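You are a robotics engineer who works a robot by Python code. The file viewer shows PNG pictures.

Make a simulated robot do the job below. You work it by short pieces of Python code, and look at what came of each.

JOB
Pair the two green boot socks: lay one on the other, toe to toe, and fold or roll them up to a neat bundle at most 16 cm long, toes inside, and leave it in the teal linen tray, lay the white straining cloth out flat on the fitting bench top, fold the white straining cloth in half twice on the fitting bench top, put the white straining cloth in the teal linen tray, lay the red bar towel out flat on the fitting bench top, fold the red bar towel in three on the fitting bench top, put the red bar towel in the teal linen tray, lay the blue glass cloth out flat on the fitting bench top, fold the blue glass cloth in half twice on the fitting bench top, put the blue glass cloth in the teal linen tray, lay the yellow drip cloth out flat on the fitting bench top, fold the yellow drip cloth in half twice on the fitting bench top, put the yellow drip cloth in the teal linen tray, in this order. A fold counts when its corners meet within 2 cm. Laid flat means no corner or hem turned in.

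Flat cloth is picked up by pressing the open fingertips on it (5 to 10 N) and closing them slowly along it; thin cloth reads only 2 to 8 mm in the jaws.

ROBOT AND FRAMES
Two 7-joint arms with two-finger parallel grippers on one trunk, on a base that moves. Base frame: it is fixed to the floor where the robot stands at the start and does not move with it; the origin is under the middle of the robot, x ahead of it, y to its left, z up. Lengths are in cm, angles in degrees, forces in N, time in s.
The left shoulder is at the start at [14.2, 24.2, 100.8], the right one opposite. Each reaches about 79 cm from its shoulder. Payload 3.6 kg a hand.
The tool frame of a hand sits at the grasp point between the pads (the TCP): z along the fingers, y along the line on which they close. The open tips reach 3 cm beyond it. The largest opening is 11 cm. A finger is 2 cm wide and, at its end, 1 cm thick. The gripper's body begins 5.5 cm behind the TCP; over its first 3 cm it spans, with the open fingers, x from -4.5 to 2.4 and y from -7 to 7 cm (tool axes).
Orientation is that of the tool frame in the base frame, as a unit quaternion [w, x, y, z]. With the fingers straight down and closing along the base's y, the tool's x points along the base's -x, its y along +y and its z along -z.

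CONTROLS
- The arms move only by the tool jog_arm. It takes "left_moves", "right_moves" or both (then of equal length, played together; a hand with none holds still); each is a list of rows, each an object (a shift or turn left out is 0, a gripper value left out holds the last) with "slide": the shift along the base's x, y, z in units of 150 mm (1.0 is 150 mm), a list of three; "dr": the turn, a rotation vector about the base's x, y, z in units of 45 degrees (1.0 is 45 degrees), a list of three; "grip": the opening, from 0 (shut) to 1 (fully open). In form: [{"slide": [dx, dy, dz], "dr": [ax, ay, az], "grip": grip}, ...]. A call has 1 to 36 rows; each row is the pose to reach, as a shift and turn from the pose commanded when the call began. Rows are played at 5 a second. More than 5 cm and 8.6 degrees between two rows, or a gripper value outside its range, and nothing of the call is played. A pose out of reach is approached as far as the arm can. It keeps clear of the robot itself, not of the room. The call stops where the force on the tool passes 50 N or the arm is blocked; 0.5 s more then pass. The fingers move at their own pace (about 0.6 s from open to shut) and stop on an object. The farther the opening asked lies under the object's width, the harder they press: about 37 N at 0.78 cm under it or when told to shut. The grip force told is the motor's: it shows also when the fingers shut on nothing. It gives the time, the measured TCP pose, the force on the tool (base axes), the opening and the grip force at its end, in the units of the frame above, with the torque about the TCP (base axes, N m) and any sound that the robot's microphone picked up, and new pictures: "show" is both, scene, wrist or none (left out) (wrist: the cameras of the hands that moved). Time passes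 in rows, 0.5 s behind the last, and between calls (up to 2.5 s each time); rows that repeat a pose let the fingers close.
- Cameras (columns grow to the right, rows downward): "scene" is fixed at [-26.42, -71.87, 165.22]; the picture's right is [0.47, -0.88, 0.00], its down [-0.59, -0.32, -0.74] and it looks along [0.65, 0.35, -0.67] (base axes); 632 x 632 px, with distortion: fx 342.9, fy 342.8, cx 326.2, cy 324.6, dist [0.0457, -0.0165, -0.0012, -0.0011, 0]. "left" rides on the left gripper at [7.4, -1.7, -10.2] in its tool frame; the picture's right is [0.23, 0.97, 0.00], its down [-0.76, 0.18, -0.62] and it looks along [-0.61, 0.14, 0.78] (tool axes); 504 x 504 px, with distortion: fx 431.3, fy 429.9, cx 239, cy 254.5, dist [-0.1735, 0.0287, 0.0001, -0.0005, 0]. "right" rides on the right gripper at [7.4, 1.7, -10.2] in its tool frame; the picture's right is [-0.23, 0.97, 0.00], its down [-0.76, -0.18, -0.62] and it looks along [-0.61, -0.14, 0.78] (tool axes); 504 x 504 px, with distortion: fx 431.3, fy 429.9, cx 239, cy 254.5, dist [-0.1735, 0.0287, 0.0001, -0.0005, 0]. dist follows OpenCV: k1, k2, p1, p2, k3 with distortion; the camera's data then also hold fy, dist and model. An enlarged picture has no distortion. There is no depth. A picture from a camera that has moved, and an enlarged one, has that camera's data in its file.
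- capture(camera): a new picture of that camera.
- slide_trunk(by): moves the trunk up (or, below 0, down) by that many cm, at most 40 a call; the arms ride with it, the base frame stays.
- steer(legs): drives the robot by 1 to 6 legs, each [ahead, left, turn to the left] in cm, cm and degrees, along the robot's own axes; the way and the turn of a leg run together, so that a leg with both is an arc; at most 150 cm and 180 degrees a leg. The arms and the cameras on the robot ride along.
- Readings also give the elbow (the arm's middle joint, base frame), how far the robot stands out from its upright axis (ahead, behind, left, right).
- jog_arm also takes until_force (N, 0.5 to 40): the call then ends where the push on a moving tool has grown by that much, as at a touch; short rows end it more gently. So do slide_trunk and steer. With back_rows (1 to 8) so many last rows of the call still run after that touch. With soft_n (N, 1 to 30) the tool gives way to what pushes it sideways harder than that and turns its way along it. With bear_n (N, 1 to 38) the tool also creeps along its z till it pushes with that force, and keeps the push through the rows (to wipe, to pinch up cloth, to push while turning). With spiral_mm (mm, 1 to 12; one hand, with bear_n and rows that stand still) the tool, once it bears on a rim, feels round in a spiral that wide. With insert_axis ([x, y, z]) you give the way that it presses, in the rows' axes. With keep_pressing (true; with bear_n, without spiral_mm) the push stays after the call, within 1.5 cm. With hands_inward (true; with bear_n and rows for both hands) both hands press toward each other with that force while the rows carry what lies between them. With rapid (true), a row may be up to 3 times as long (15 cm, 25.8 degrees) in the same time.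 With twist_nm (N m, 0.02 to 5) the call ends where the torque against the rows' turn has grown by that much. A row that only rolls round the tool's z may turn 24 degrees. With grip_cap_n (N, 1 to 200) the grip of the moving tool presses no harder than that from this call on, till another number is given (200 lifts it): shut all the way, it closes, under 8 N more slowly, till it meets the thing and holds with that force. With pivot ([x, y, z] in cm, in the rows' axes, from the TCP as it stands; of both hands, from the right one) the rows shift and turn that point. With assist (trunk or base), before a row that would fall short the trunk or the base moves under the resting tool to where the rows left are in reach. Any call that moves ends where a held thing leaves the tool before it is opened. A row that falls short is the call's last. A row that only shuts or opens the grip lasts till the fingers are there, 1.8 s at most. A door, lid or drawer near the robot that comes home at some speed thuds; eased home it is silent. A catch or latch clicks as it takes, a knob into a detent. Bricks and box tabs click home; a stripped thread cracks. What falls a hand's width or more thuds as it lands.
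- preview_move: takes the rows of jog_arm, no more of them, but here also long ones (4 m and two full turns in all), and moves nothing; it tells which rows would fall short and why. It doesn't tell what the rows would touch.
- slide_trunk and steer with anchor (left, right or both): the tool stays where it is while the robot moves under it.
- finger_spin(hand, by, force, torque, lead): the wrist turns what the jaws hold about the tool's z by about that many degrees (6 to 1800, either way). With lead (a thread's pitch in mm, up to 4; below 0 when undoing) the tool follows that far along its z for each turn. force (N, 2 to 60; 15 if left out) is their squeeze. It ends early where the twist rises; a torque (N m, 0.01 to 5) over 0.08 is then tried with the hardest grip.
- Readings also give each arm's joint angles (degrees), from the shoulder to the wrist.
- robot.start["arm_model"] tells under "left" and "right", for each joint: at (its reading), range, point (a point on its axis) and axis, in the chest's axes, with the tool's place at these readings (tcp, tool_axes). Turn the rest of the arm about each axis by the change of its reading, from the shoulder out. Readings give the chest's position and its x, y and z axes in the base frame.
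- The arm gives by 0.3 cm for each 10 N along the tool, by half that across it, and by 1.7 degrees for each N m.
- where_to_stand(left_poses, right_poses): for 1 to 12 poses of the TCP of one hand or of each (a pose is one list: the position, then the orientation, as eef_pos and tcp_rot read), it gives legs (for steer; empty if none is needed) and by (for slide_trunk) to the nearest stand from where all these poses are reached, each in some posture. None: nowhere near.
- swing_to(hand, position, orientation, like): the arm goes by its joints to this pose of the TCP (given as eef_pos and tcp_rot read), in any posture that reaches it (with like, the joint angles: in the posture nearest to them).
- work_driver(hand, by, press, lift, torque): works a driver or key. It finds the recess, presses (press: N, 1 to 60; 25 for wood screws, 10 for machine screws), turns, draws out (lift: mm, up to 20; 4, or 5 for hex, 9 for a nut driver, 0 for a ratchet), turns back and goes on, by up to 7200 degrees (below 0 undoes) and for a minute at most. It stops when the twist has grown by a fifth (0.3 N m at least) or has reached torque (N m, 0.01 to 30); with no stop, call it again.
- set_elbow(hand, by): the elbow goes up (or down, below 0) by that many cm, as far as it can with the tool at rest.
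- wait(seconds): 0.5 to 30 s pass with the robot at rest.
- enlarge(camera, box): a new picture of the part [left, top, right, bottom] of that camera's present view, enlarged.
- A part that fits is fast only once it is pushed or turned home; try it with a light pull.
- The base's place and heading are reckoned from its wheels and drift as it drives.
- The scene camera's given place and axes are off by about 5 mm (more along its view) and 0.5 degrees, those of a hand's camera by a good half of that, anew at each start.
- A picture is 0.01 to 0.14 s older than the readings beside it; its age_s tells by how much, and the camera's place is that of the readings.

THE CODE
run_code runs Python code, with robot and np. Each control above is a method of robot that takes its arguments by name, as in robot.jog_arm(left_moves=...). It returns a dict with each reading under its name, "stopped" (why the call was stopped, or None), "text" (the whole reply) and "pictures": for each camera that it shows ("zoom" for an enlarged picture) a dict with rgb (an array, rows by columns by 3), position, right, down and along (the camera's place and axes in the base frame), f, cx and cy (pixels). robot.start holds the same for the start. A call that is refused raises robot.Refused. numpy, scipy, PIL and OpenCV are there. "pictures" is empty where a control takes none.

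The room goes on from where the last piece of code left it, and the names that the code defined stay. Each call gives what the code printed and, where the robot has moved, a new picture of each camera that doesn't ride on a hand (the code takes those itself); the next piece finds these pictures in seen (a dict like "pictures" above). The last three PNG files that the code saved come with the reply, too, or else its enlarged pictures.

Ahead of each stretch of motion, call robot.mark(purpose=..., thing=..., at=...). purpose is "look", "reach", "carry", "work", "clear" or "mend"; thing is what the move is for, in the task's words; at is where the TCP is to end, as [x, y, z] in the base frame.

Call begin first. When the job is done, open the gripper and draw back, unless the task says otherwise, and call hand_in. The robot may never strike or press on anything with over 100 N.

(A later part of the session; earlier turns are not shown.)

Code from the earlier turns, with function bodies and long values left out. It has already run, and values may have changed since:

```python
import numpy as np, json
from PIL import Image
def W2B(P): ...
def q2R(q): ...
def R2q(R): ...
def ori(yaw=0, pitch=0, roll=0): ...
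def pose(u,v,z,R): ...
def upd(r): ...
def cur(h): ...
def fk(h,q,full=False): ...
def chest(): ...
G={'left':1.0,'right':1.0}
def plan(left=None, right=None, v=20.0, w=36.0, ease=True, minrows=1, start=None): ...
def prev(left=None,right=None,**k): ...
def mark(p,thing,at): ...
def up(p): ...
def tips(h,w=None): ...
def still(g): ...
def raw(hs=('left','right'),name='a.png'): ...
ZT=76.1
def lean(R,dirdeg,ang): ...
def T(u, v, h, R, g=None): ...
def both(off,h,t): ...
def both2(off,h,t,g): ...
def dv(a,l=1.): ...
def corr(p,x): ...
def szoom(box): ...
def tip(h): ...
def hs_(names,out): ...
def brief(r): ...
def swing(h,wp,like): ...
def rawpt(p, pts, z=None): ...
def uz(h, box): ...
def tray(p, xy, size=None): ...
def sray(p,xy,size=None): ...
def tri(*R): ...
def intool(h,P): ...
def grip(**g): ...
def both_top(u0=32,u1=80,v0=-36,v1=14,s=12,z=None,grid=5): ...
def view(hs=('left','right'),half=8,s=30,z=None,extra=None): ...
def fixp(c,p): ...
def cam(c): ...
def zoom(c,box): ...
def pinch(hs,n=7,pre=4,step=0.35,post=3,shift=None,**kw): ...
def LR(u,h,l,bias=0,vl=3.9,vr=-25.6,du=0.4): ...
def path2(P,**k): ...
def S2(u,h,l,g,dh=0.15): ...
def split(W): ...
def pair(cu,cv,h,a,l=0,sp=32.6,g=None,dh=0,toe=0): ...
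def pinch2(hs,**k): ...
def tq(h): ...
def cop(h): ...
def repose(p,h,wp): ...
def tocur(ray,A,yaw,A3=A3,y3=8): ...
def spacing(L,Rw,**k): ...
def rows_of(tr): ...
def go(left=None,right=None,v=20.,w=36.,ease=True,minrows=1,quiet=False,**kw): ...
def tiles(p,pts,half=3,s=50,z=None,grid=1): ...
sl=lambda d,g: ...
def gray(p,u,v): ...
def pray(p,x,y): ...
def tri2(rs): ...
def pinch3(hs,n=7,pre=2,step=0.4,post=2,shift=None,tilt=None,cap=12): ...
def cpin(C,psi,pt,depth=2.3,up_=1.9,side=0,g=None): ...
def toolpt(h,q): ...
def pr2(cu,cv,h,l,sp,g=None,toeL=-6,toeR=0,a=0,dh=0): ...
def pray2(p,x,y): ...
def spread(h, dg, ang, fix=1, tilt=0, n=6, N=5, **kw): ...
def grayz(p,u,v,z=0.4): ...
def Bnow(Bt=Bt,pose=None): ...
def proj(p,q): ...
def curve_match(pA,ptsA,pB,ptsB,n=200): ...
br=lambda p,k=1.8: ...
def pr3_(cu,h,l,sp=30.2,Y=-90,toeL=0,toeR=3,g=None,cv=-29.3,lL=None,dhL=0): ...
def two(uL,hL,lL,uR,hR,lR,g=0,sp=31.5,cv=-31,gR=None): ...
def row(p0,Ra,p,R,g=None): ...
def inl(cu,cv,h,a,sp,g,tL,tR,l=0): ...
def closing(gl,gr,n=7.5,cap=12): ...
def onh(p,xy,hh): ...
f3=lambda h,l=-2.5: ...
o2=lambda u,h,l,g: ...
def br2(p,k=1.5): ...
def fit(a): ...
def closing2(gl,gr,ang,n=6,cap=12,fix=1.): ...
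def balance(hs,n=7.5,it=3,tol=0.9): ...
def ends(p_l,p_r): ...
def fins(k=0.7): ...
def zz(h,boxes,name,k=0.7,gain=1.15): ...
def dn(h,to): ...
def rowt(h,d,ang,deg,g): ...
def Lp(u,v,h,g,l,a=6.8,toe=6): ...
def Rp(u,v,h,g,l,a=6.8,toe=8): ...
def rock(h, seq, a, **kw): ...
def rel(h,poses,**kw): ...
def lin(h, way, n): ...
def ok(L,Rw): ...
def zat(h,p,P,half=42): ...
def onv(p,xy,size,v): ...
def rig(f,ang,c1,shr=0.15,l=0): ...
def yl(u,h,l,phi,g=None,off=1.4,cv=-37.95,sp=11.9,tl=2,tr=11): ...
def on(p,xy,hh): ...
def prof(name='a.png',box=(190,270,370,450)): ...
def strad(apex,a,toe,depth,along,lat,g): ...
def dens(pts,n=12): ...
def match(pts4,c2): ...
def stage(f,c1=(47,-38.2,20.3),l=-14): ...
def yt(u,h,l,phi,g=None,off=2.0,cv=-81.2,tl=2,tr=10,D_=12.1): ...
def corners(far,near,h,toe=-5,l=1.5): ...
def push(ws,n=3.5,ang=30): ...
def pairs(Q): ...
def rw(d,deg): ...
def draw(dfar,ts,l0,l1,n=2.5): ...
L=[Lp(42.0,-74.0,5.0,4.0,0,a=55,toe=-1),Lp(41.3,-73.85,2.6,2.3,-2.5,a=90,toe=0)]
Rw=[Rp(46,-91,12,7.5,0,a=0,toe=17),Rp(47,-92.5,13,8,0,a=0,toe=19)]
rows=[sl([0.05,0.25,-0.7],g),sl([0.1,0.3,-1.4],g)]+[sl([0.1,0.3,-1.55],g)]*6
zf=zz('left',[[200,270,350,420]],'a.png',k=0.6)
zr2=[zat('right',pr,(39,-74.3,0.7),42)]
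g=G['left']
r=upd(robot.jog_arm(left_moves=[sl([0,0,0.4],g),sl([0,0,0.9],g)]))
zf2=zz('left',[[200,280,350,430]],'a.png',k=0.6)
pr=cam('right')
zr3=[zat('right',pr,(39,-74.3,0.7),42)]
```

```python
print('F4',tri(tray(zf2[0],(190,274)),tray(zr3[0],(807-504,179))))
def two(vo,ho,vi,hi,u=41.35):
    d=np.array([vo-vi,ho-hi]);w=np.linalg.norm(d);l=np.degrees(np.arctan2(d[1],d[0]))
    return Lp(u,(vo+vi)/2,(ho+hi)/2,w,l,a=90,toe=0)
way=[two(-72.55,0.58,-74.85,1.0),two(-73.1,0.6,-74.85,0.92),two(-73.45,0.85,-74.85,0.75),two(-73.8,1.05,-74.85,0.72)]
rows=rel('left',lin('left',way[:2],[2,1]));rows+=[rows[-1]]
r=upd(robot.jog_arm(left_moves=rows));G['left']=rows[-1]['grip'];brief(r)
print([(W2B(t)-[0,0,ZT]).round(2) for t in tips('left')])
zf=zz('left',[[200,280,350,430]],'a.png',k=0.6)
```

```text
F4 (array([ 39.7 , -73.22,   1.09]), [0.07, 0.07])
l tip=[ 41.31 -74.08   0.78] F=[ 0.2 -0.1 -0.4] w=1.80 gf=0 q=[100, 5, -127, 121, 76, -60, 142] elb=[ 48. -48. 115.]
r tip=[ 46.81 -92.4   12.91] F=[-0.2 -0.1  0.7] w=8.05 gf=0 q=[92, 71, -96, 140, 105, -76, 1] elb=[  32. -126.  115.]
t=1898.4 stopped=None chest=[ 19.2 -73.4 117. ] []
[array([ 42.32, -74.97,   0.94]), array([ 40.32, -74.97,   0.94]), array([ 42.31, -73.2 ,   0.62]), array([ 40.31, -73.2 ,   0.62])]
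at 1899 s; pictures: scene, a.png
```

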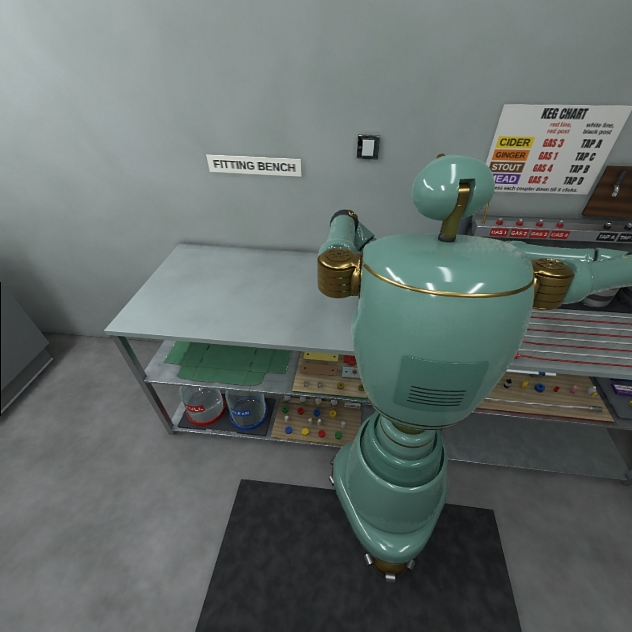

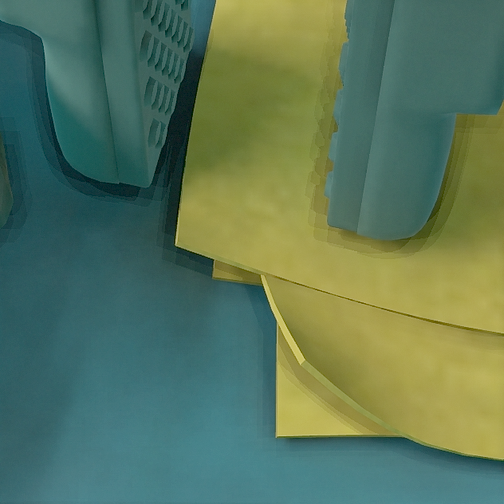

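```python
way=[two(-73.55,0.66,-74.97,0.86)]
rows=rel('left',lin('left',way,[1]));rows+=[rows[-1]]
r=upd(robot.jog_arm(left_moves=rows));G['left']=rows[-1]['grip'];brief(r)
zf=zz('left',[[200,280,350,430]],'a.png',k=0.6)
way=[two(-73.6,1.15,-74.97,0.74)]
rows=rel('left',lin('left',way,[4]))
for x in rows:x['grip']=G['left']
r=upd(robot.jog_arm(left_moves=rows));brief(r)
print([(W2B(t)-[0,0,ZT]).round(2) for t in tips('left')])
zf=zz('left',[[200,280,350,430]],'b.png',k=0.6)
```

```text
l tip=[ 41.25 -74.27   0.85] F=[-0.4  0.7 -0.1] w=1.40 gf=0 q=[101, 2, -128, 120, 80, -61, 142] elb=[ 48. -50. 115.]
r tip=[ 46.82 -92.41  12.91] F=[-0.2  0.2  0.2] w=8.05 gf=0 q=[92, 71, -96, 140, 105, -76, 1] elb=[  32. -126.  115.]
t=1899.8 stopped=None chest=[ 19.2 -73.4 117. ] []
l tip=[ 41.45 -74.27   1.13] F=[ 0.8 -0.5  8.6] w=1.39 gf=0 q=[102, -16, -126, 103, 114, -82, 139] elb=[ 46. -59. 116.]
r tip=[ 46.8  -92.42  12.92] F=[-0.2  0.7  0.1] w=8.05 gf=0 q=[92, 71, -96, 140, 104, -76, 1] elb=[  32. -126.  115.]
t=1901.2 stopped=None chest=[ 19.2 -73.5 117.1] []
[array([ 42.45, -74.93,   0.93]), array([ 40.45, -74.93,   0.92]), array([ 42.45, -73.6 ,   1.33]), array([ 40.45, -73.6 ,   1.32])]
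at 1901 s; pictures: scene, a.png, b.png
```

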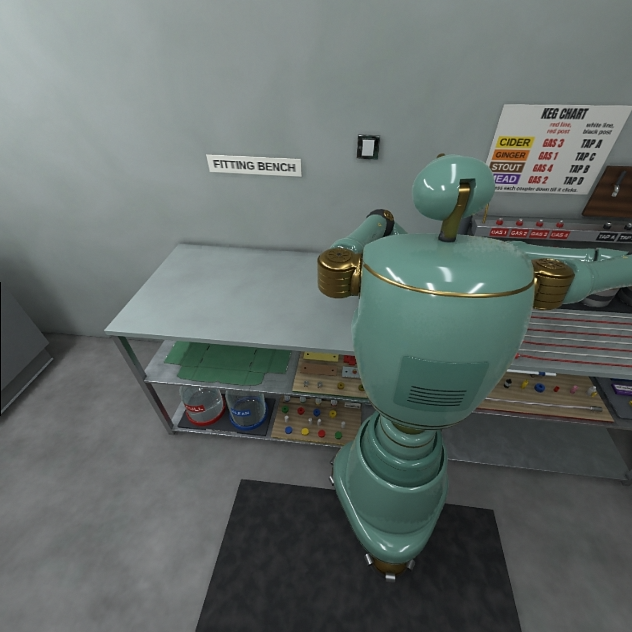

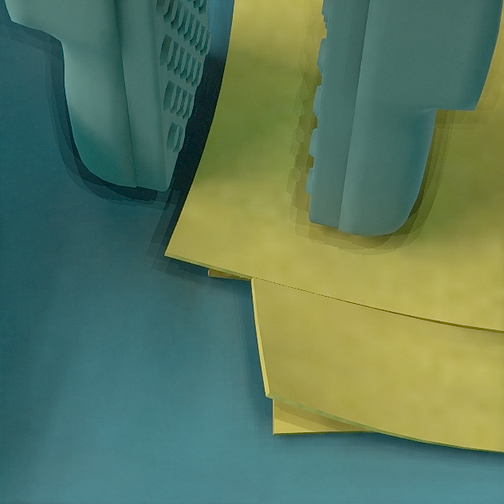

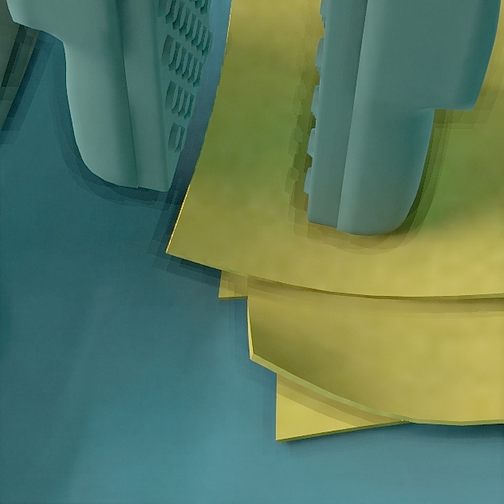

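```python
r=rock('left',[(2,1.07),(2,1.07),(-1,0.75),(-4,0.75)],90,bear_n=2.5)
print([(W2B(t)-[0,0,ZT]).round(2) for t in tips('left')])
zf=zz('left',[[200,280,350,430]],'a.png',k=0.6)
pr=cam('right');Image.fromarray(np.clip((up(pr)/255)**0.7*1.1*255,0,255).astype(np.uint8)).save('c.png')
```

```text
l tip=[ 41.45 -74.68   0.88] F=[-0.2  0.4  1.3] w=0.71 gf=0 q=[102, -13, -126, 105, 109, -79, 139] elb=[ 47. -58. 116.]
r tip=[ 46.81 -92.42  12.92] F=[-0.1  0.5  0. ] w=8.05 gf=0 q=[92, 71, -96, 140, 105, -76, 1] elb=[  32. -126.  114.]
t=1902.7 stopped=None chest=[ 19.2 -73.5 117. ] []
[array([ 42.45, -75.03,   0.8 ]), array([ 40.45, -75.03,   0.81]), array([ 42.45, -74.33,   0.96]), array([ 40.45, -74.34,   0.96])]
at 1903 s; pictures: scene, a.png, c.png
```

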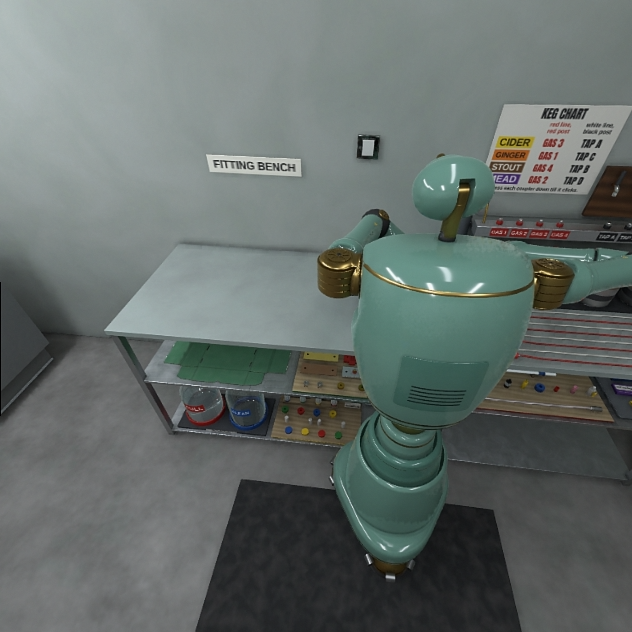

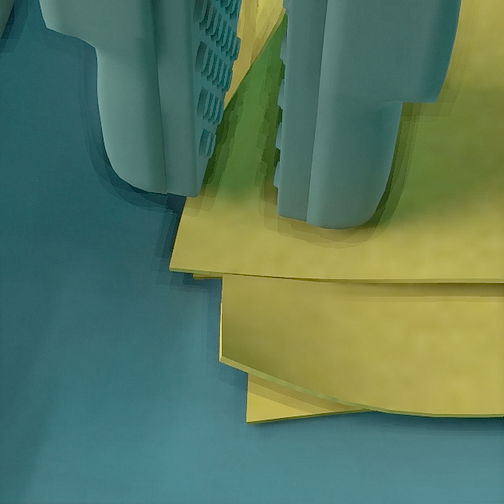

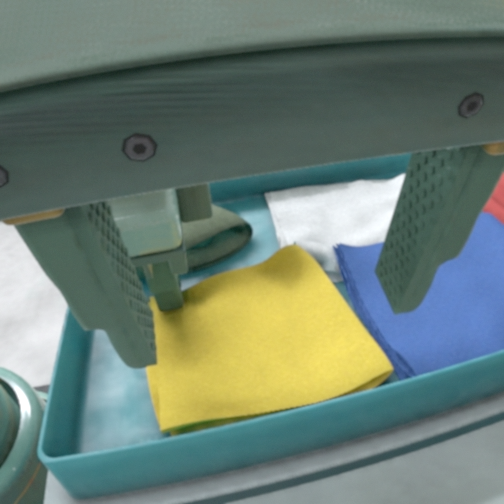

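```python
for nm,xy,hh in[('F4',(171,268),0.8),('F1',(194,278),0.38),('F3',(220,358),1.0),('F2',(247,421),0.42)]:print(nm,on(zf[0],xy,hh))
r=rock('left',[(-4,0.42),(-8,0.42),(-11,0.42)],90,bear_n=2.0)
zf=zz('left',[[200,260,360,420]],'b.png',k=0.6)
r=upd(robot.jog_arm(left_moves=[still(0)]*3,grip_cap_n=9));G['left']=0.;brief(r)
print([(W2B(t)-[0,0,ZT]).round(2) for t in tips('left')])
zf=zz('left',[[200,260,360,420]],'a.png',k=0.6)
pr=cam('right');Image.fromarray(np.clip((up(pr)/255)**0.7*1.1*255,0,255).astype(np.uint8)).save('c.png')
```

```text
F4 [ 39.76 -73.83   0.8 ]
F1 [ 39.86 -73.95   0.38]
F3 [ 38.83 -74.63   1.  ]
F2 [ 38.47 -74.86   0.42]
l tip=[ 41.69 -74.81   0.7 ] F=[ 0.2 -0.2  0.5] w=0.34 gf=0 q=[100, -4, -124, 113, 94, -72, 141] elb=[ 48. -53. 115.]
r tip=[ 46.81 -92.38  12.92] F=[-0.3  0.4  0.1] w=8.05 gf=0 q=[92, 71, -96, 140, 105, -76, 1] elb=[  32. -126.  114.]
t=1904.0 stopped=None chest=[ 19.2 -73.4 117. ] []
l tip=[ 41.64 -74.8    0.74] F=[ 0.8  0.1 -0.7] w=0.17 gf=9 q=[100, -4, -124, 113, 94, -72, 140] elb=[ 48. -53. 115.]
r tip=[ 46.82 -92.41  12.91] F=[ 0.7 -0.2 -0.7] w=8.05 gf=0 q=[92, 71, -96, 140, 105, -76, 1] elb=[  32. -126.  115.]
t=1905.0 stopped=None chest=[ 19.2 -73.4 117. ] ['left_mean force: [0.04, 0.14, 0.01]', 'right_mean force: [-0.11, -0.11, -0.13]']
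[array([ 42.64, -74.88,   0.74]), array([ 40.64, -74.89,   0.74]), array([ 42.64, -74.71,   0.74]), array([ 40.64, -74.72,   0.74])]
at 1905 s; pictures: scene, b.png, a.png, c.png
```

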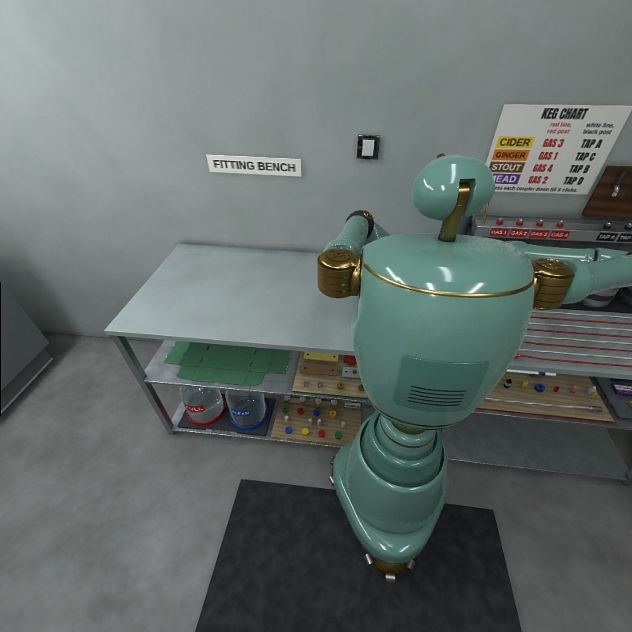

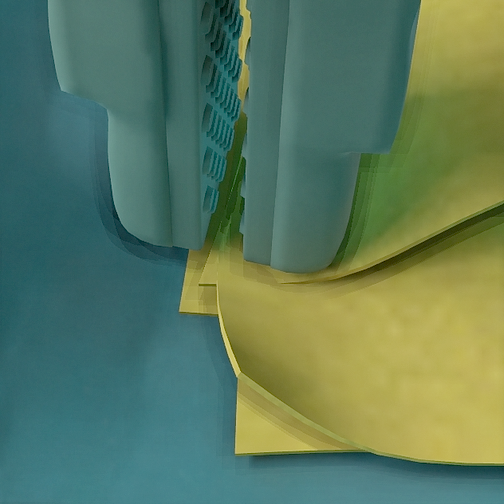

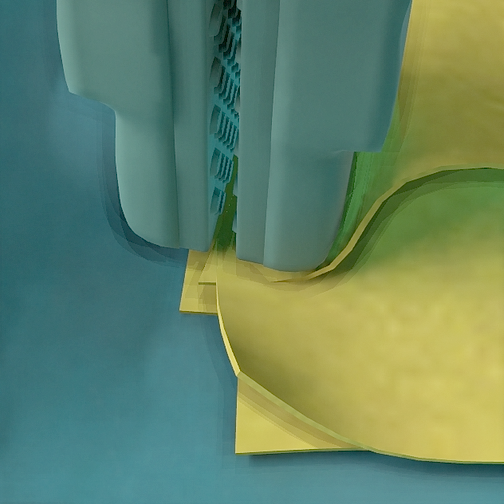

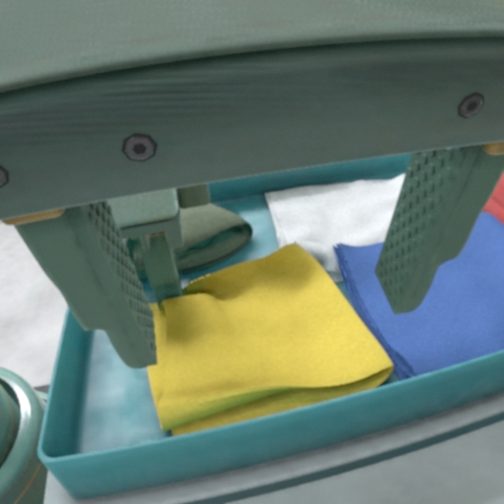

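```python
r=upd(robot.jog_arm(left_moves=[sl([0,0.1,0.5],0),sl([-0.1,0.25,1.0],0),sl([-0.25,0.4,1.5],0),sl([-0.4,0.5,1.9],0)]));brief(r)
zf=zz('left',[[180,260,380,460]],'a.png',k=0.6)
pr=cam('right');Image.fromarray(np.clip((up(pr)/255)**0.7*1.1*255,0,255).astype(np.uint8)).save('c.png')
```

```text
l tip=[ 41.07 -74.24   2.62] F=[ 0.9 -0.2  0.1] w=0.17 gf=9 q=[103, -3, -123, 117, 96, -72, 142] elb=[ 48. -53. 117.]
r tip=[ 46.82 -92.41  12.91] F=[ 1.2 -0.5 -0.5] w=8.05 gf=0 q=[92, 71, -96, 140, 105, -76, 1] elb=[  32. -126.  115.]
t=1906.3 stopped=None chest=[ 19.2 -73.4 117. ] []
at 1906 s; pictures: scene, a.png, c.png
```

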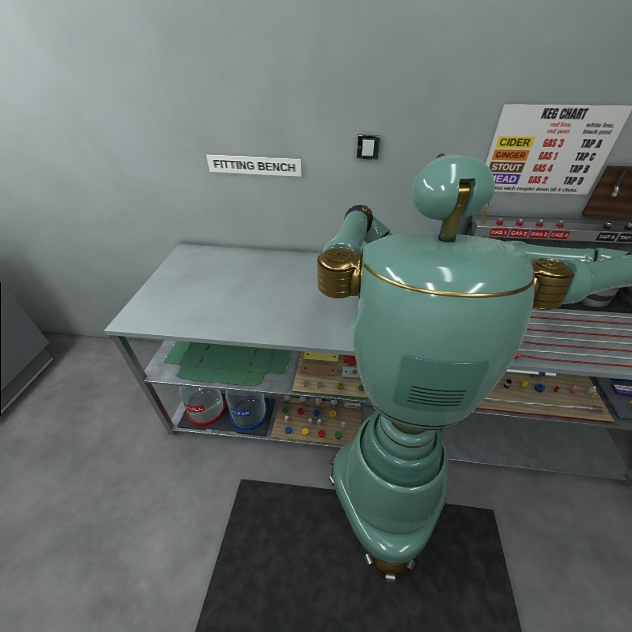

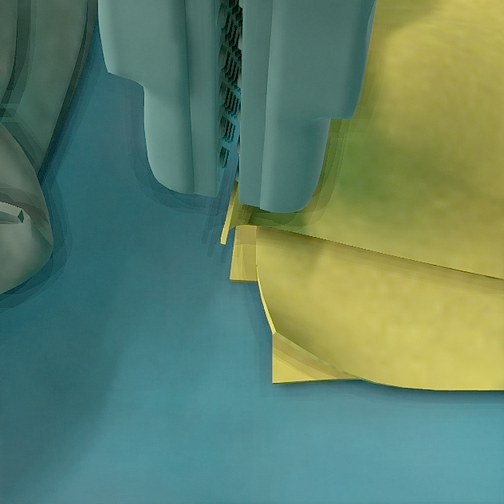

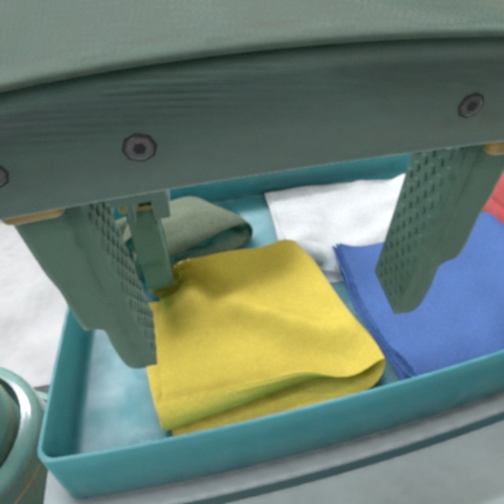

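```python
for nm,xy,hh in[('F4',(224,243),2.2),('F4',(224,243),2.8),('F1',(231,279),0.38),('F3',(274,335),1.1),('F2',(273,382),0.42)]:print(nm,on(zf[0],xy,hh))
ps=view(('left',),half=6,s=42,z=ZT+0.7)
zr=zz('right',[[130,230,410,450]],'c.png',k=0.6) if False else zz('right',[[125,200,405,480]],'c.png',k=0.65)
zf2=zz('left',[[225,300,325,400]],'a.png',k=0.6)
```

```text
F4 [ 39.61 -74.16   2.2 ]
F4 [ 39.35 -74.23   2.8 ]
F1 [ 39.83 -74.19   0.38]
F3 [ 38.86 -75.06   1.1 ]
F2 [ 38.42 -75.14   0.42]
at 1906 s; pictures: b.png, c.png, a.png
```

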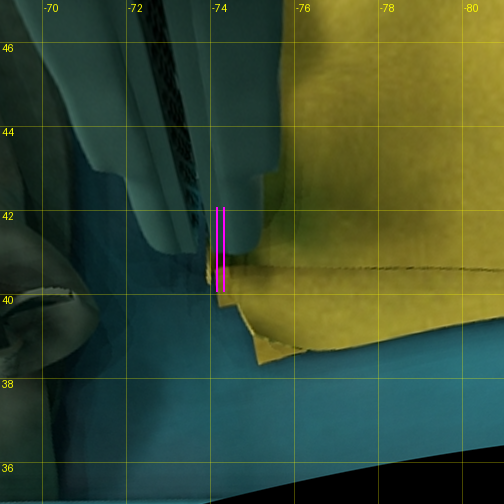

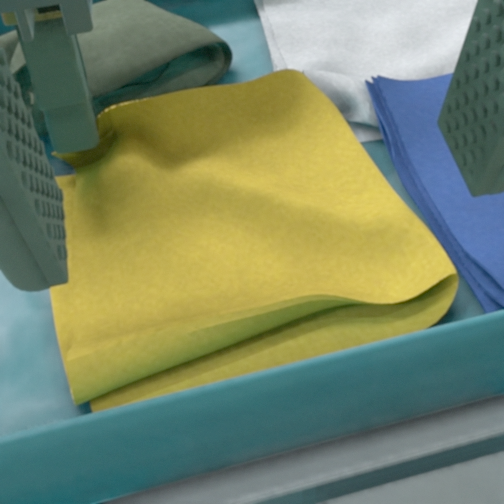

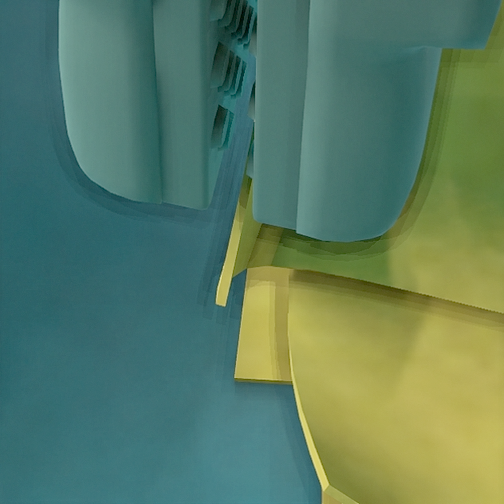

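```python
way=[Lp(40.8,-73.75,2.3,0,-4,a=90,toe=0),Lp(40.6,-73.5,1.7,0,-8,a=90,toe=0),Lp(40.6,-73.55,1.2,0,-8,a=90,toe=0)]
r=upd(robot.jog_arm(left_moves=rel('left',lin('left',way,[2,2,2]))));brief(r)
ps=view(('left',),half=6,s=42,z=ZT+0.7)
zr=zz('right',[[125,200,405,480]],'c.png',k=0.65)
zf=zz('left',[[190,280,350,440]],'a.png',k=0.6)
```

```text
l tip=[ 40.54 -73.53   1.35] F=[-1.   0.5 -0.1] w=0.17 gf=9 q=[97, 7, -124, 122, 79, -67, 142] elb=[ 48. -47. 114.]
r tip=[ 46.82 -92.41  12.91] F=[0.1 0.2 0.6] w=8.05 gf=0 q=[92, 71, -96, 140, 104, -76, 1] elb=[  32. -126.  115.]
t=1908.0 stopped=None chest=[ 19.2 -73.4 117. ] []
at 1908 s; pictures: scene, b.png, c.png, a.png
```

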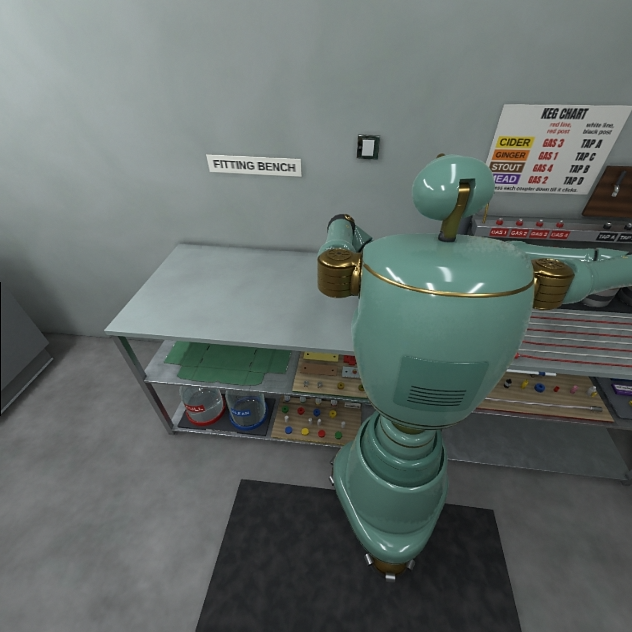

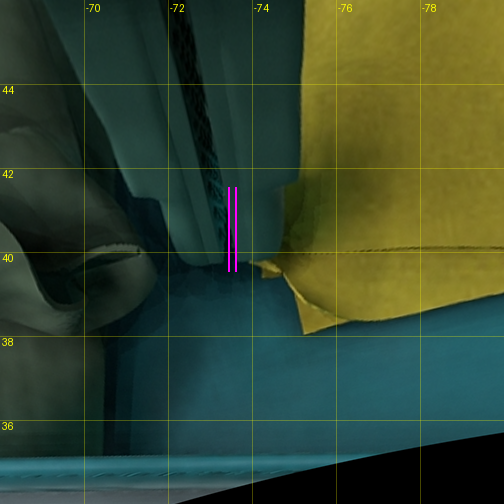

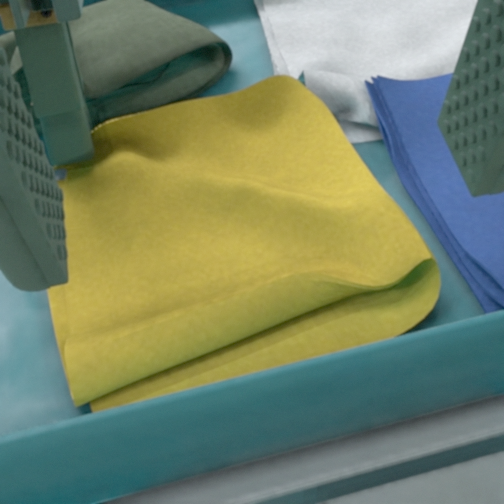

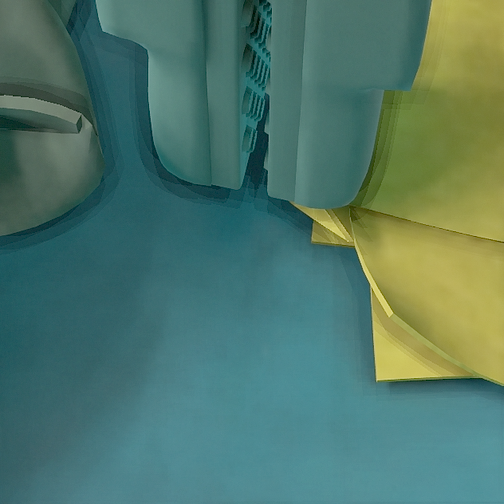

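```python
way=[Lp(40.8,-73.7,2.7,0,-12,a=90,toe=0),Lp(40.95,-74.2,2.8,0,-18,a=90,toe=0)]
r=upd(robot.jog_arm(left_moves=rel('left',lin('left',way,[3,2]))));brief(r)
zf=zz('left',[[190,280,370,460]],'b.png',k=0.6)
way=[Lp(41.0,-74.7,2.2,0,-22,a=90,toe=0),Lp(41.0,-74.95,1.7,0,-22,a=90,toe=0)]
r=upd(robot.jog_arm(left_moves=rel('left',lin('left',way,[2,2]))));brief(r)
zf=zz('left',[[190,280,370,460]],'a.png',k=0.6)
zr=zz('right',[[125,200,405,480]],'c.png',k=0.65)
```

```text
l tip=[ 41.13 -74.22   2.62] F=[0.7 0.3 1. ] w=0.17 gf=9 q=[94, 15, -121, 126, 71, -63, 139] elb=[ 47. -43. 112.]
r tip=[ 46.82 -92.42  12.91] F=[ 0.4  0.1 -0.4] w=8.05 gf=0 q=[92, 71, -96, 140, 104, -76, 1] elb=[  32. -126.  115.]
t=1909.6 stopped=None chest=[ 19.1 -73.4 117. ] []
l tip=[ 40.81 -75.02   1.74] F=[-1.1  0.   0.7] w=0.17 gf=9 q=[90, 17, -120, 126, 64, -60, 137] elb=[ 47. -41. 110.]
r tip=[ 46.82 -92.41  12.91] F=[ 0.3 -0.7  0.8] w=8.05 gf=0 q=[92, 71, -96, 140, 105, -76, 1] elb=[  32. -126.  115.]
t=1910.7 stopped=None chest=[ 19.2 -73.4 117. ] []
at 1911 s; pictures: scene, b.png, a.png, c.png
```

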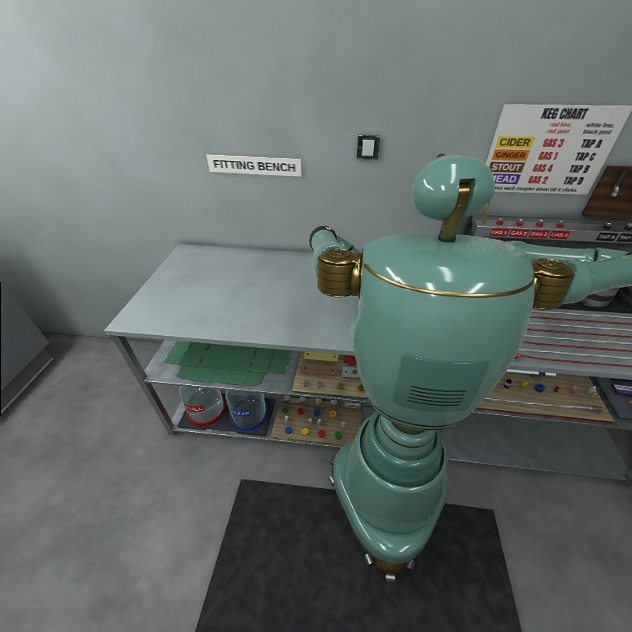

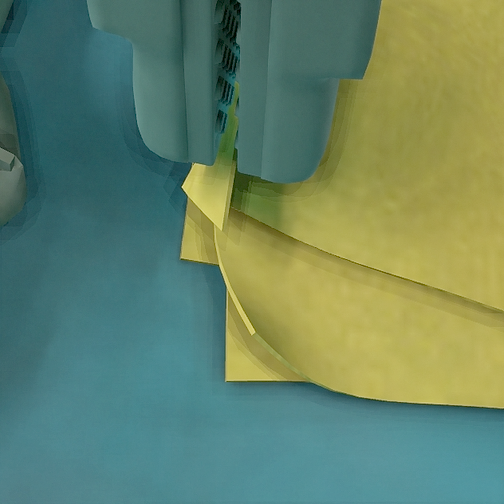

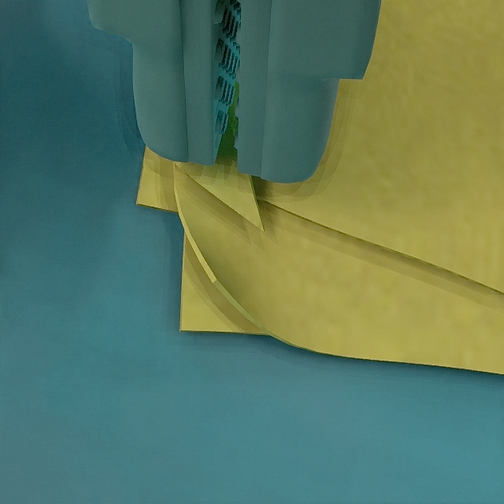

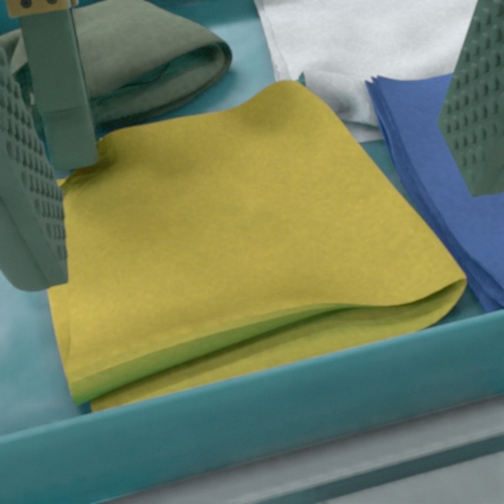

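```python
print([on(zf[0],xy,1.0) for xy in[(265,197),(400,255),(500,292)]],on(zf[0],(137,204),0.38),on(zf[0],(181,330),0.42))
way=[Lp(40.9,-74.8,2.6,0,-10,a=90,toe=0),Lp(40.9,-74.6,2.7,0,18,a=90,toe=0)]
r=upd(robot.jog_arm(left_moves=rel('left',lin('left',way,[3,5]))));brief(r)
zf=zz('left',[[190,280,370,460]],'a.png',k=0.6)
zr=zz('right',[[125,200,405,480]],'c.png',k=0.65)
ps=view(('left',),half=6,s=42,z=ZT+0.7)
zf=zz('left',[[190,280,370,460]],'a.png',k=0.6)
```

```text
[array([ 40.07, -75.82,   1.  ]), array([ 40.03, -77.91,   1.  ]), array([ 40.08, -79.52,   1.  ])] [ 39.57 -74.28   0.38] [ 38.19 -75.3    0.42]
l tip=[ 40.96 -74.44   2.71] F=[ 0.4 -0.1 -0.6] w=0.17 gf=9 q=[104, -16, -123, 104, 117, -86, 141] elb=[ 46. -59. 117.]
r tip=[ 46.81 -92.41  12.91] F=[0.2 0.2 0. ] w=8.05 gf=0 q=[92, 71, -96, 140, 105, -77, 1] elb=[  32. -126.  115.]
t=1913.3 stopped=None chest=[ 19.3 -73.4 116.8] []
at 1913 s; pictures: scene, t.png, b.png, a.png
```

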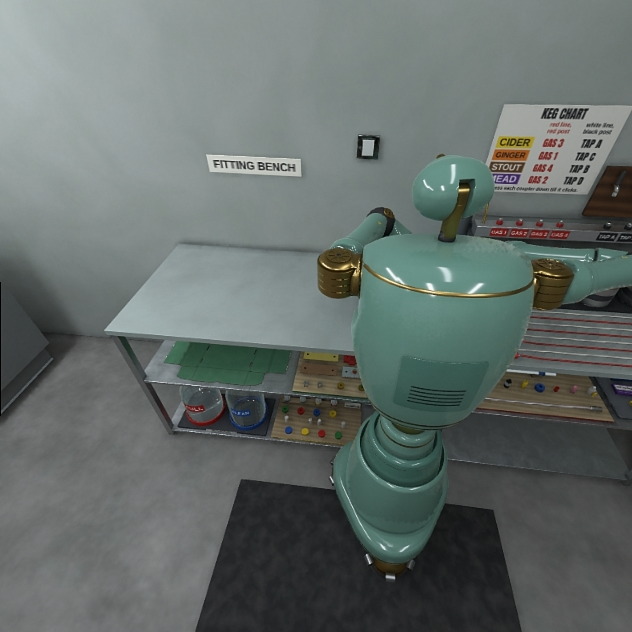

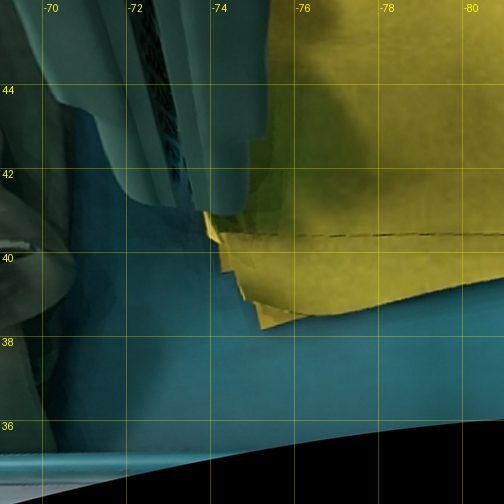

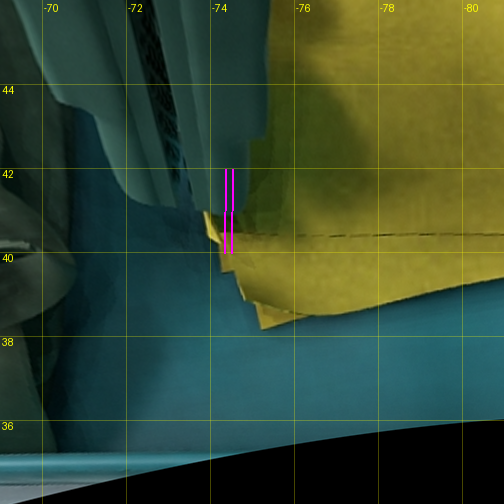

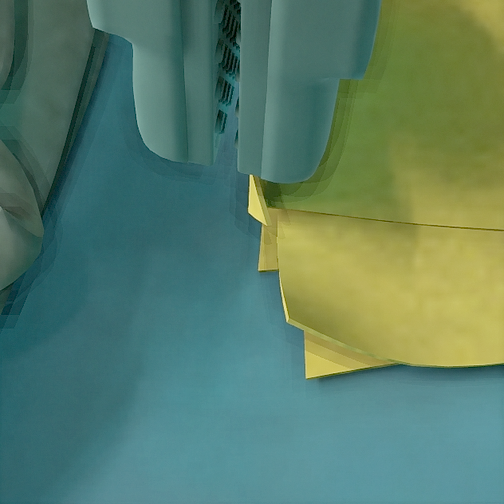

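```python
way=[Lp(40.9,-74.7,2.1,0,20,a=90,toe=0),Lp(40.85,-75.2,1.65,0,20,a=90,toe=0),Lp(40.85,-75.5,1.35,0,16,a=90,toe=0)]
r=upd(robot.jog_arm(left_moves=rel('left',lin('left',way,[2,2,2]))));brief(r)
zr=zz('right',[[125,200,405,480]],'c.png',k=0.65)
ps=view(('left',),half=6,s=42,z=ZT+0.7)
zf=zz('left',[[190,280,370,460]],'a.png',k=0.6)
zr=zz('right',[[125,200,405,480]],'c.png',k=0.65)
```

```text
l tip=[ 40.8  -75.63   1.27] F=[-0.1 -0.7  0.1] w=0.17 gf=9 q=[95, -13, -120, 102, 112, -93, 143] elb=[ 46. -58. 113.]
r tip=[ 46.83 -92.41  12.91] F=[-1.  -0.   0.2] w=8.05 gf=0 q=[92, 71, -96, 140, 104, -76, 1] elb=[  32. -126.  115.]
t=1914.9 stopped=None chest=[ 19.2 -73.4 117.2] []
at 1915 s; pictures: scene, b.png, a.png, c.png
```

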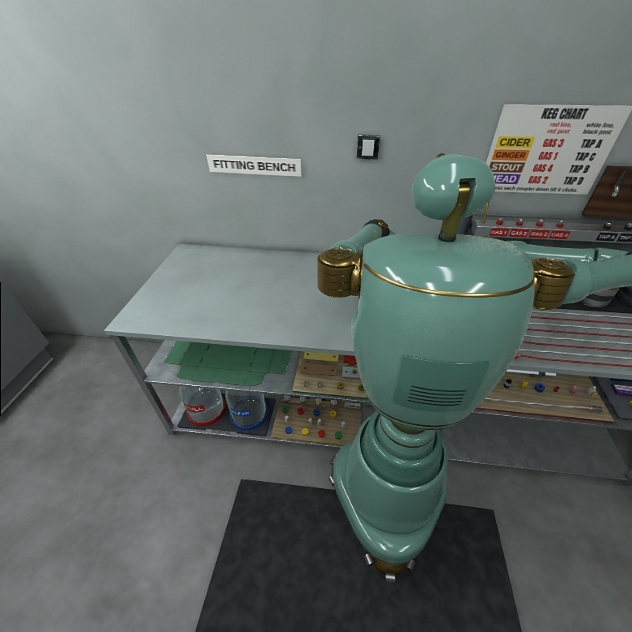

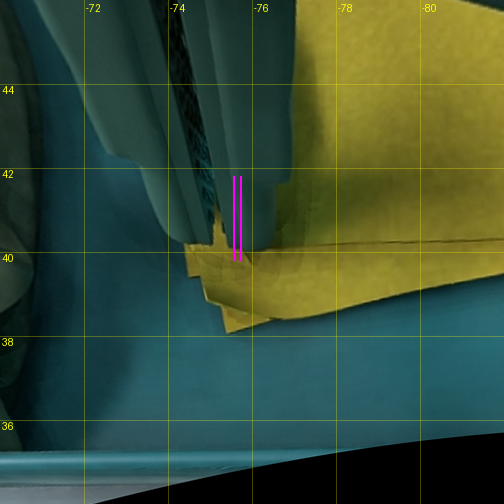

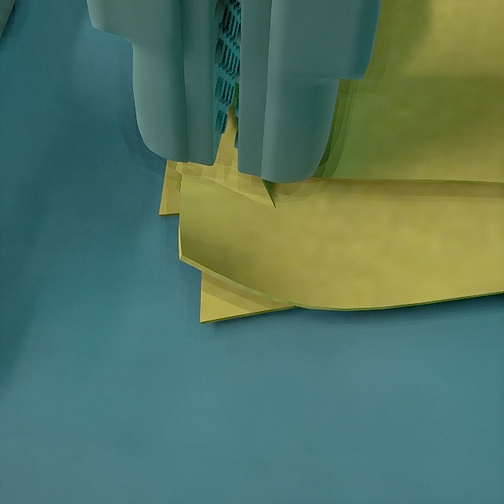

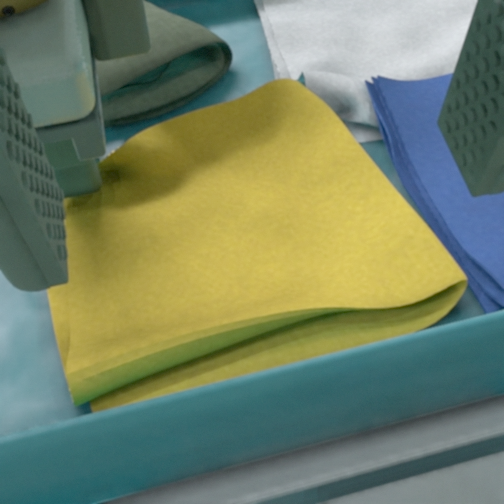

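```python
way=[Lp(40.8,-75.2,1.6,1.2,13,a=90,toe=0),Lp(40.8,-74.7,2.2,2.4,8,a=90,toe=0),Lp(41.3,-74.6,4.0,4.5,3,a=90,toe=0)]
r=upd(robot.jog_arm(left_moves=rel('left',lin('left',way,[3,2,3])),grip_cap_n=200));G['left']=4.5/11;brief(r)
ps=view(('left',),half=6,s=42,z=ZT+0.7)
zf=zz('left',[[200,290,360,450]],'a.png',k=0.6)
zr=zz('right',[[125,200,405,480]],'c.png',k=0.65)
```

```text
l tip=[ 41.56 -74.79   3.98] F=[1.2 0.7 0.3] w=4.55 gf=0 q=[96, 0, -115, 115, 101, -86, 142] elb=[ 48. -51. 114.]
r tip=[ 46.83 -92.4   12.91] F=[ 0.5 -0.  -0.1] w=8.05 gf=0 q=[92, 71, -96, 140, 104, -76, 1] elb=[  32. -126.  115.]
t=1916.8 stopped=None chest=[ 19.2 -73.4 117.2] []
at 1917 s; pictures: scene, b.png, a.png, c.png
```

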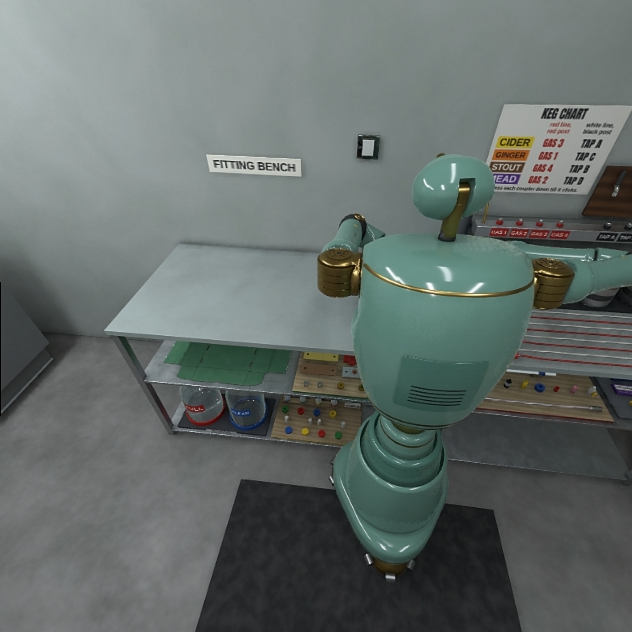

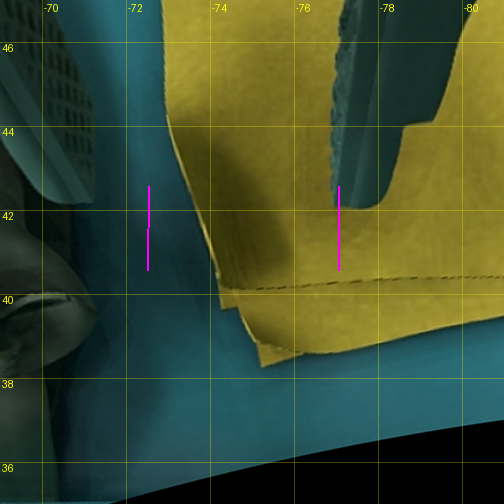

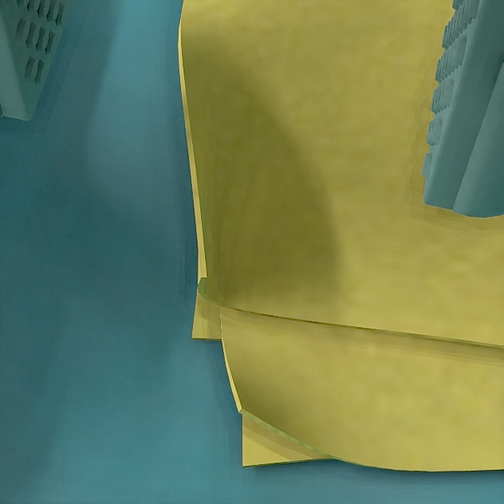

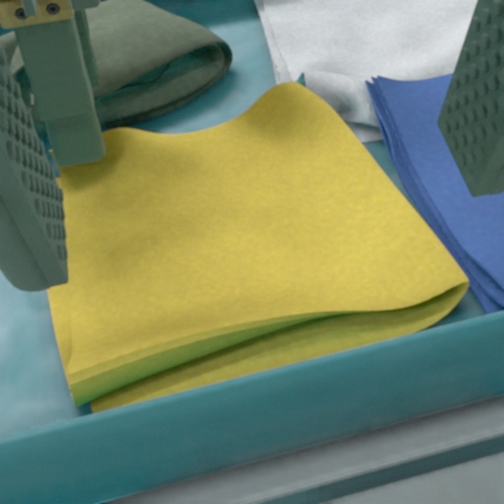

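```python
zA=zf[0]
L=[Lp(40.0,-74.2,3.0,2.8,0,a=100,toe=0)]
print(ok(L,None)[:200])
mark('mend','yellow drip cloth',L[-1][0])
r=go(L,None,v=4,w=20)
ps=view(('left',),half=6,s=42,z=ZT+0.7)
zf=zz('left',[[200,280,360,440]],'a.png',k=0.6)
pr=cam('right');zr=[zat('right',pr,(39.8,-74.3,1.2),42)];Image.fromarray(np.clip((up(zr[0])/255)**0.6*1.2*255,0,255).astype(np.uint8)).save('c.png')
```

```text
every row is in reach
l tip=[ 39.86 -73.89   3.15] F=[ 0.3  0.4 -0.4] w=2.85 gf=0 q=[95, 2, -117, 120, 94, -83, 155] elb=[ 48. -49. 113.]
r tip=[ 46.83 -92.4   12.92] F=[-1.  -0.1  0.2] w=8.05 gf=0 q=[92, 71, -96, 140, 104, -76, 1] elb=[  32. -125.  114.]
t=1918.3 stopped=None chest=[ 19.2 -73.4 117.2] []
at 1918 s; pictures: scene, b.png, a.png, c.png
```

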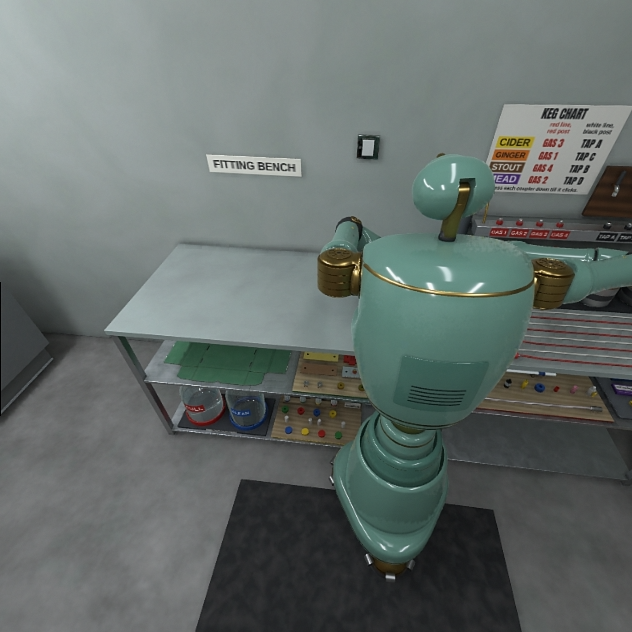

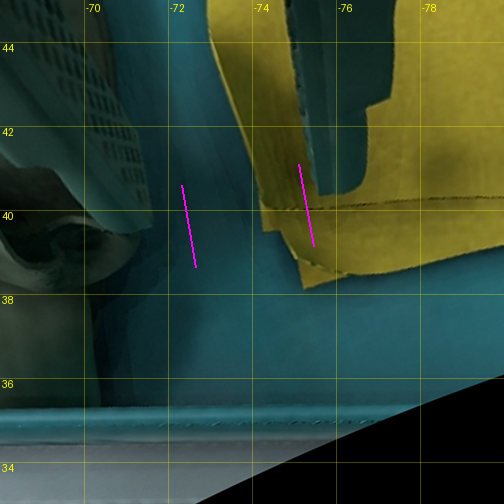

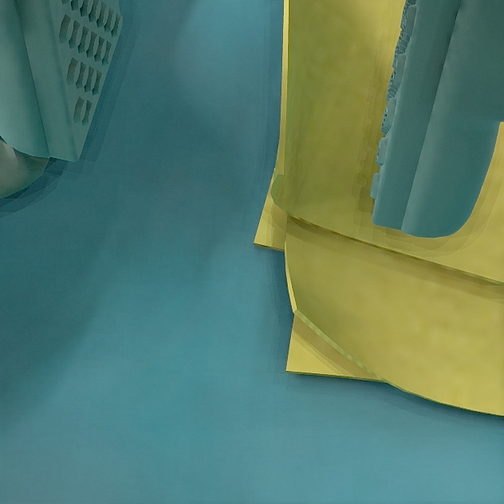

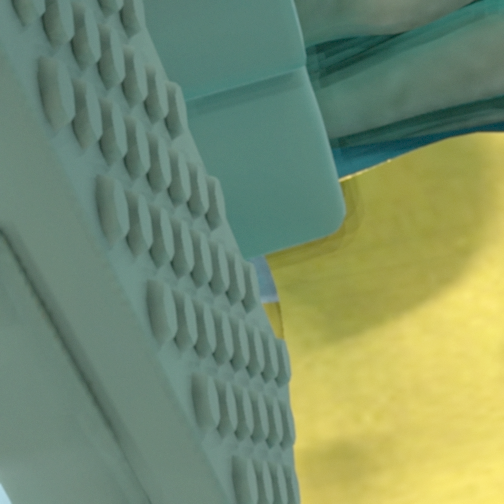

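```python
print('F4',tri(tray(zA,(205,278)),tray(zf[0],(280,175))))
print('F3',tri(tray(zA,(241,410)),tray(zf[0],(296,312))),'F2',tri(tray(zA,(243,466)),tray(zf[0],(287,371))),'F1',tri(tray(zA,(193,338)),tray(zf[0],(255,243))))
print(on(zf[0],(280,175),1.6),on(zf[0],(280,175),2.0),on(zf[0],(280,175),2.4))
for xy in[(500,132),(420,147),(340,178)]:print([ (onv(zr[0],xy,504,v)-[0,0,ZT]).round(2) for v in(-73.6,-74.1)])
```

```text
F4 (array([ 40.25, -74.3 ,   1.2 ]), [0.01, 0.01])
F3 (array([ 39.05, -75.02,   0.14]), [0.01, 0.01]) F2 (array([ 38.65, -75.11,  -0.9 ]), [0.01, 0.01]) F1 (array([ 40.17, -74.05,  -0.93]), [0.0, 0.0])
[ 40.06 -74.35   1.6 ] [ 39.86 -74.4    2.  ] [ 39.67 -74.46   2.4 ]
[array([ 43.46, -73.6 ,   2.07]), array([ 43.49, -74.1 ,   2.41])]
[array([ 42.28, -73.6 ,   2.06]), array([ 42.33, -74.1 ,   2.41])]
[array([ 41.05, -73.6 ,   1.78]), array([ 41.12, -74.1 ,   2.13])]
at 1918 s; pictures: none, as the robot has not moved
```

```python
way=[Lp(40.0,-74.4,2.1,2.2,0,a=100,toe=0),Lp(40.05,-74.45,1.2,1.7,0,a=100,toe=0)]
r=upd(robot.jog_arm(left_moves=rel('left',lin('left',way,[2,2]))));G['left']=1.7/11;brief(r)
zf=zz('left',[[200,280,360,440]],'b.png',k=0.6)
r=upd(robot.jog_arm(left_moves=[still(1.1/11),still(0.6/11),still(0),still(0),still(0)],grip_cap_n=9));G['left']=0.;brief(r)
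zf=zz('left',[[200,280,360,440]],'a.png',k=0.6)
zr=zz('right',[[125,200,405,480]],'c.png',k=0.65)
```

```text
l tip=[ 40.07 -74.58   1.13] F=[ 0.2 -0.1  1.1] w=1.73 gf=0 q=[91, 2, -118, 117, 92, -83, 154] elb=[ 47. -50. 111.]
r tip=[ 46.82 -92.41  12.9 ] F=[ 0.1  0.2 -0.1] w=8.05 gf=0 q=[92, 71, -96, 140, 104, -76, 1] elb=[  32. -125.  114.]
t=1919.8 stopped=None chest=[ 19.2 -73.4 117.2] []
l tip=[ 40.08 -74.53   1.11] F=[-0.2 -1.3 -1.1] w=0.19 gf=15 q=[92, 1, -118, 116, 92, -84, 154] elb=[ 48. -50. 111.]
r tip=[ 46.82 -92.41  12.91] F=[-0.7 -0.7  0.4] w=8.05 gf=0 q=[92, 71, -96, 140, 104, -76, 1] elb=[  32. -125.  114.]
t=1921.4 stopped=None chest=[ 19.2 -73.4 117.2] ['left_mean force: [-0.08, -0.03, -0.2]', 'right_mean force: [0.04, 0.05, 0.03]']
at 1921 s; pictures: scene, b.png, a.png, c.png
```

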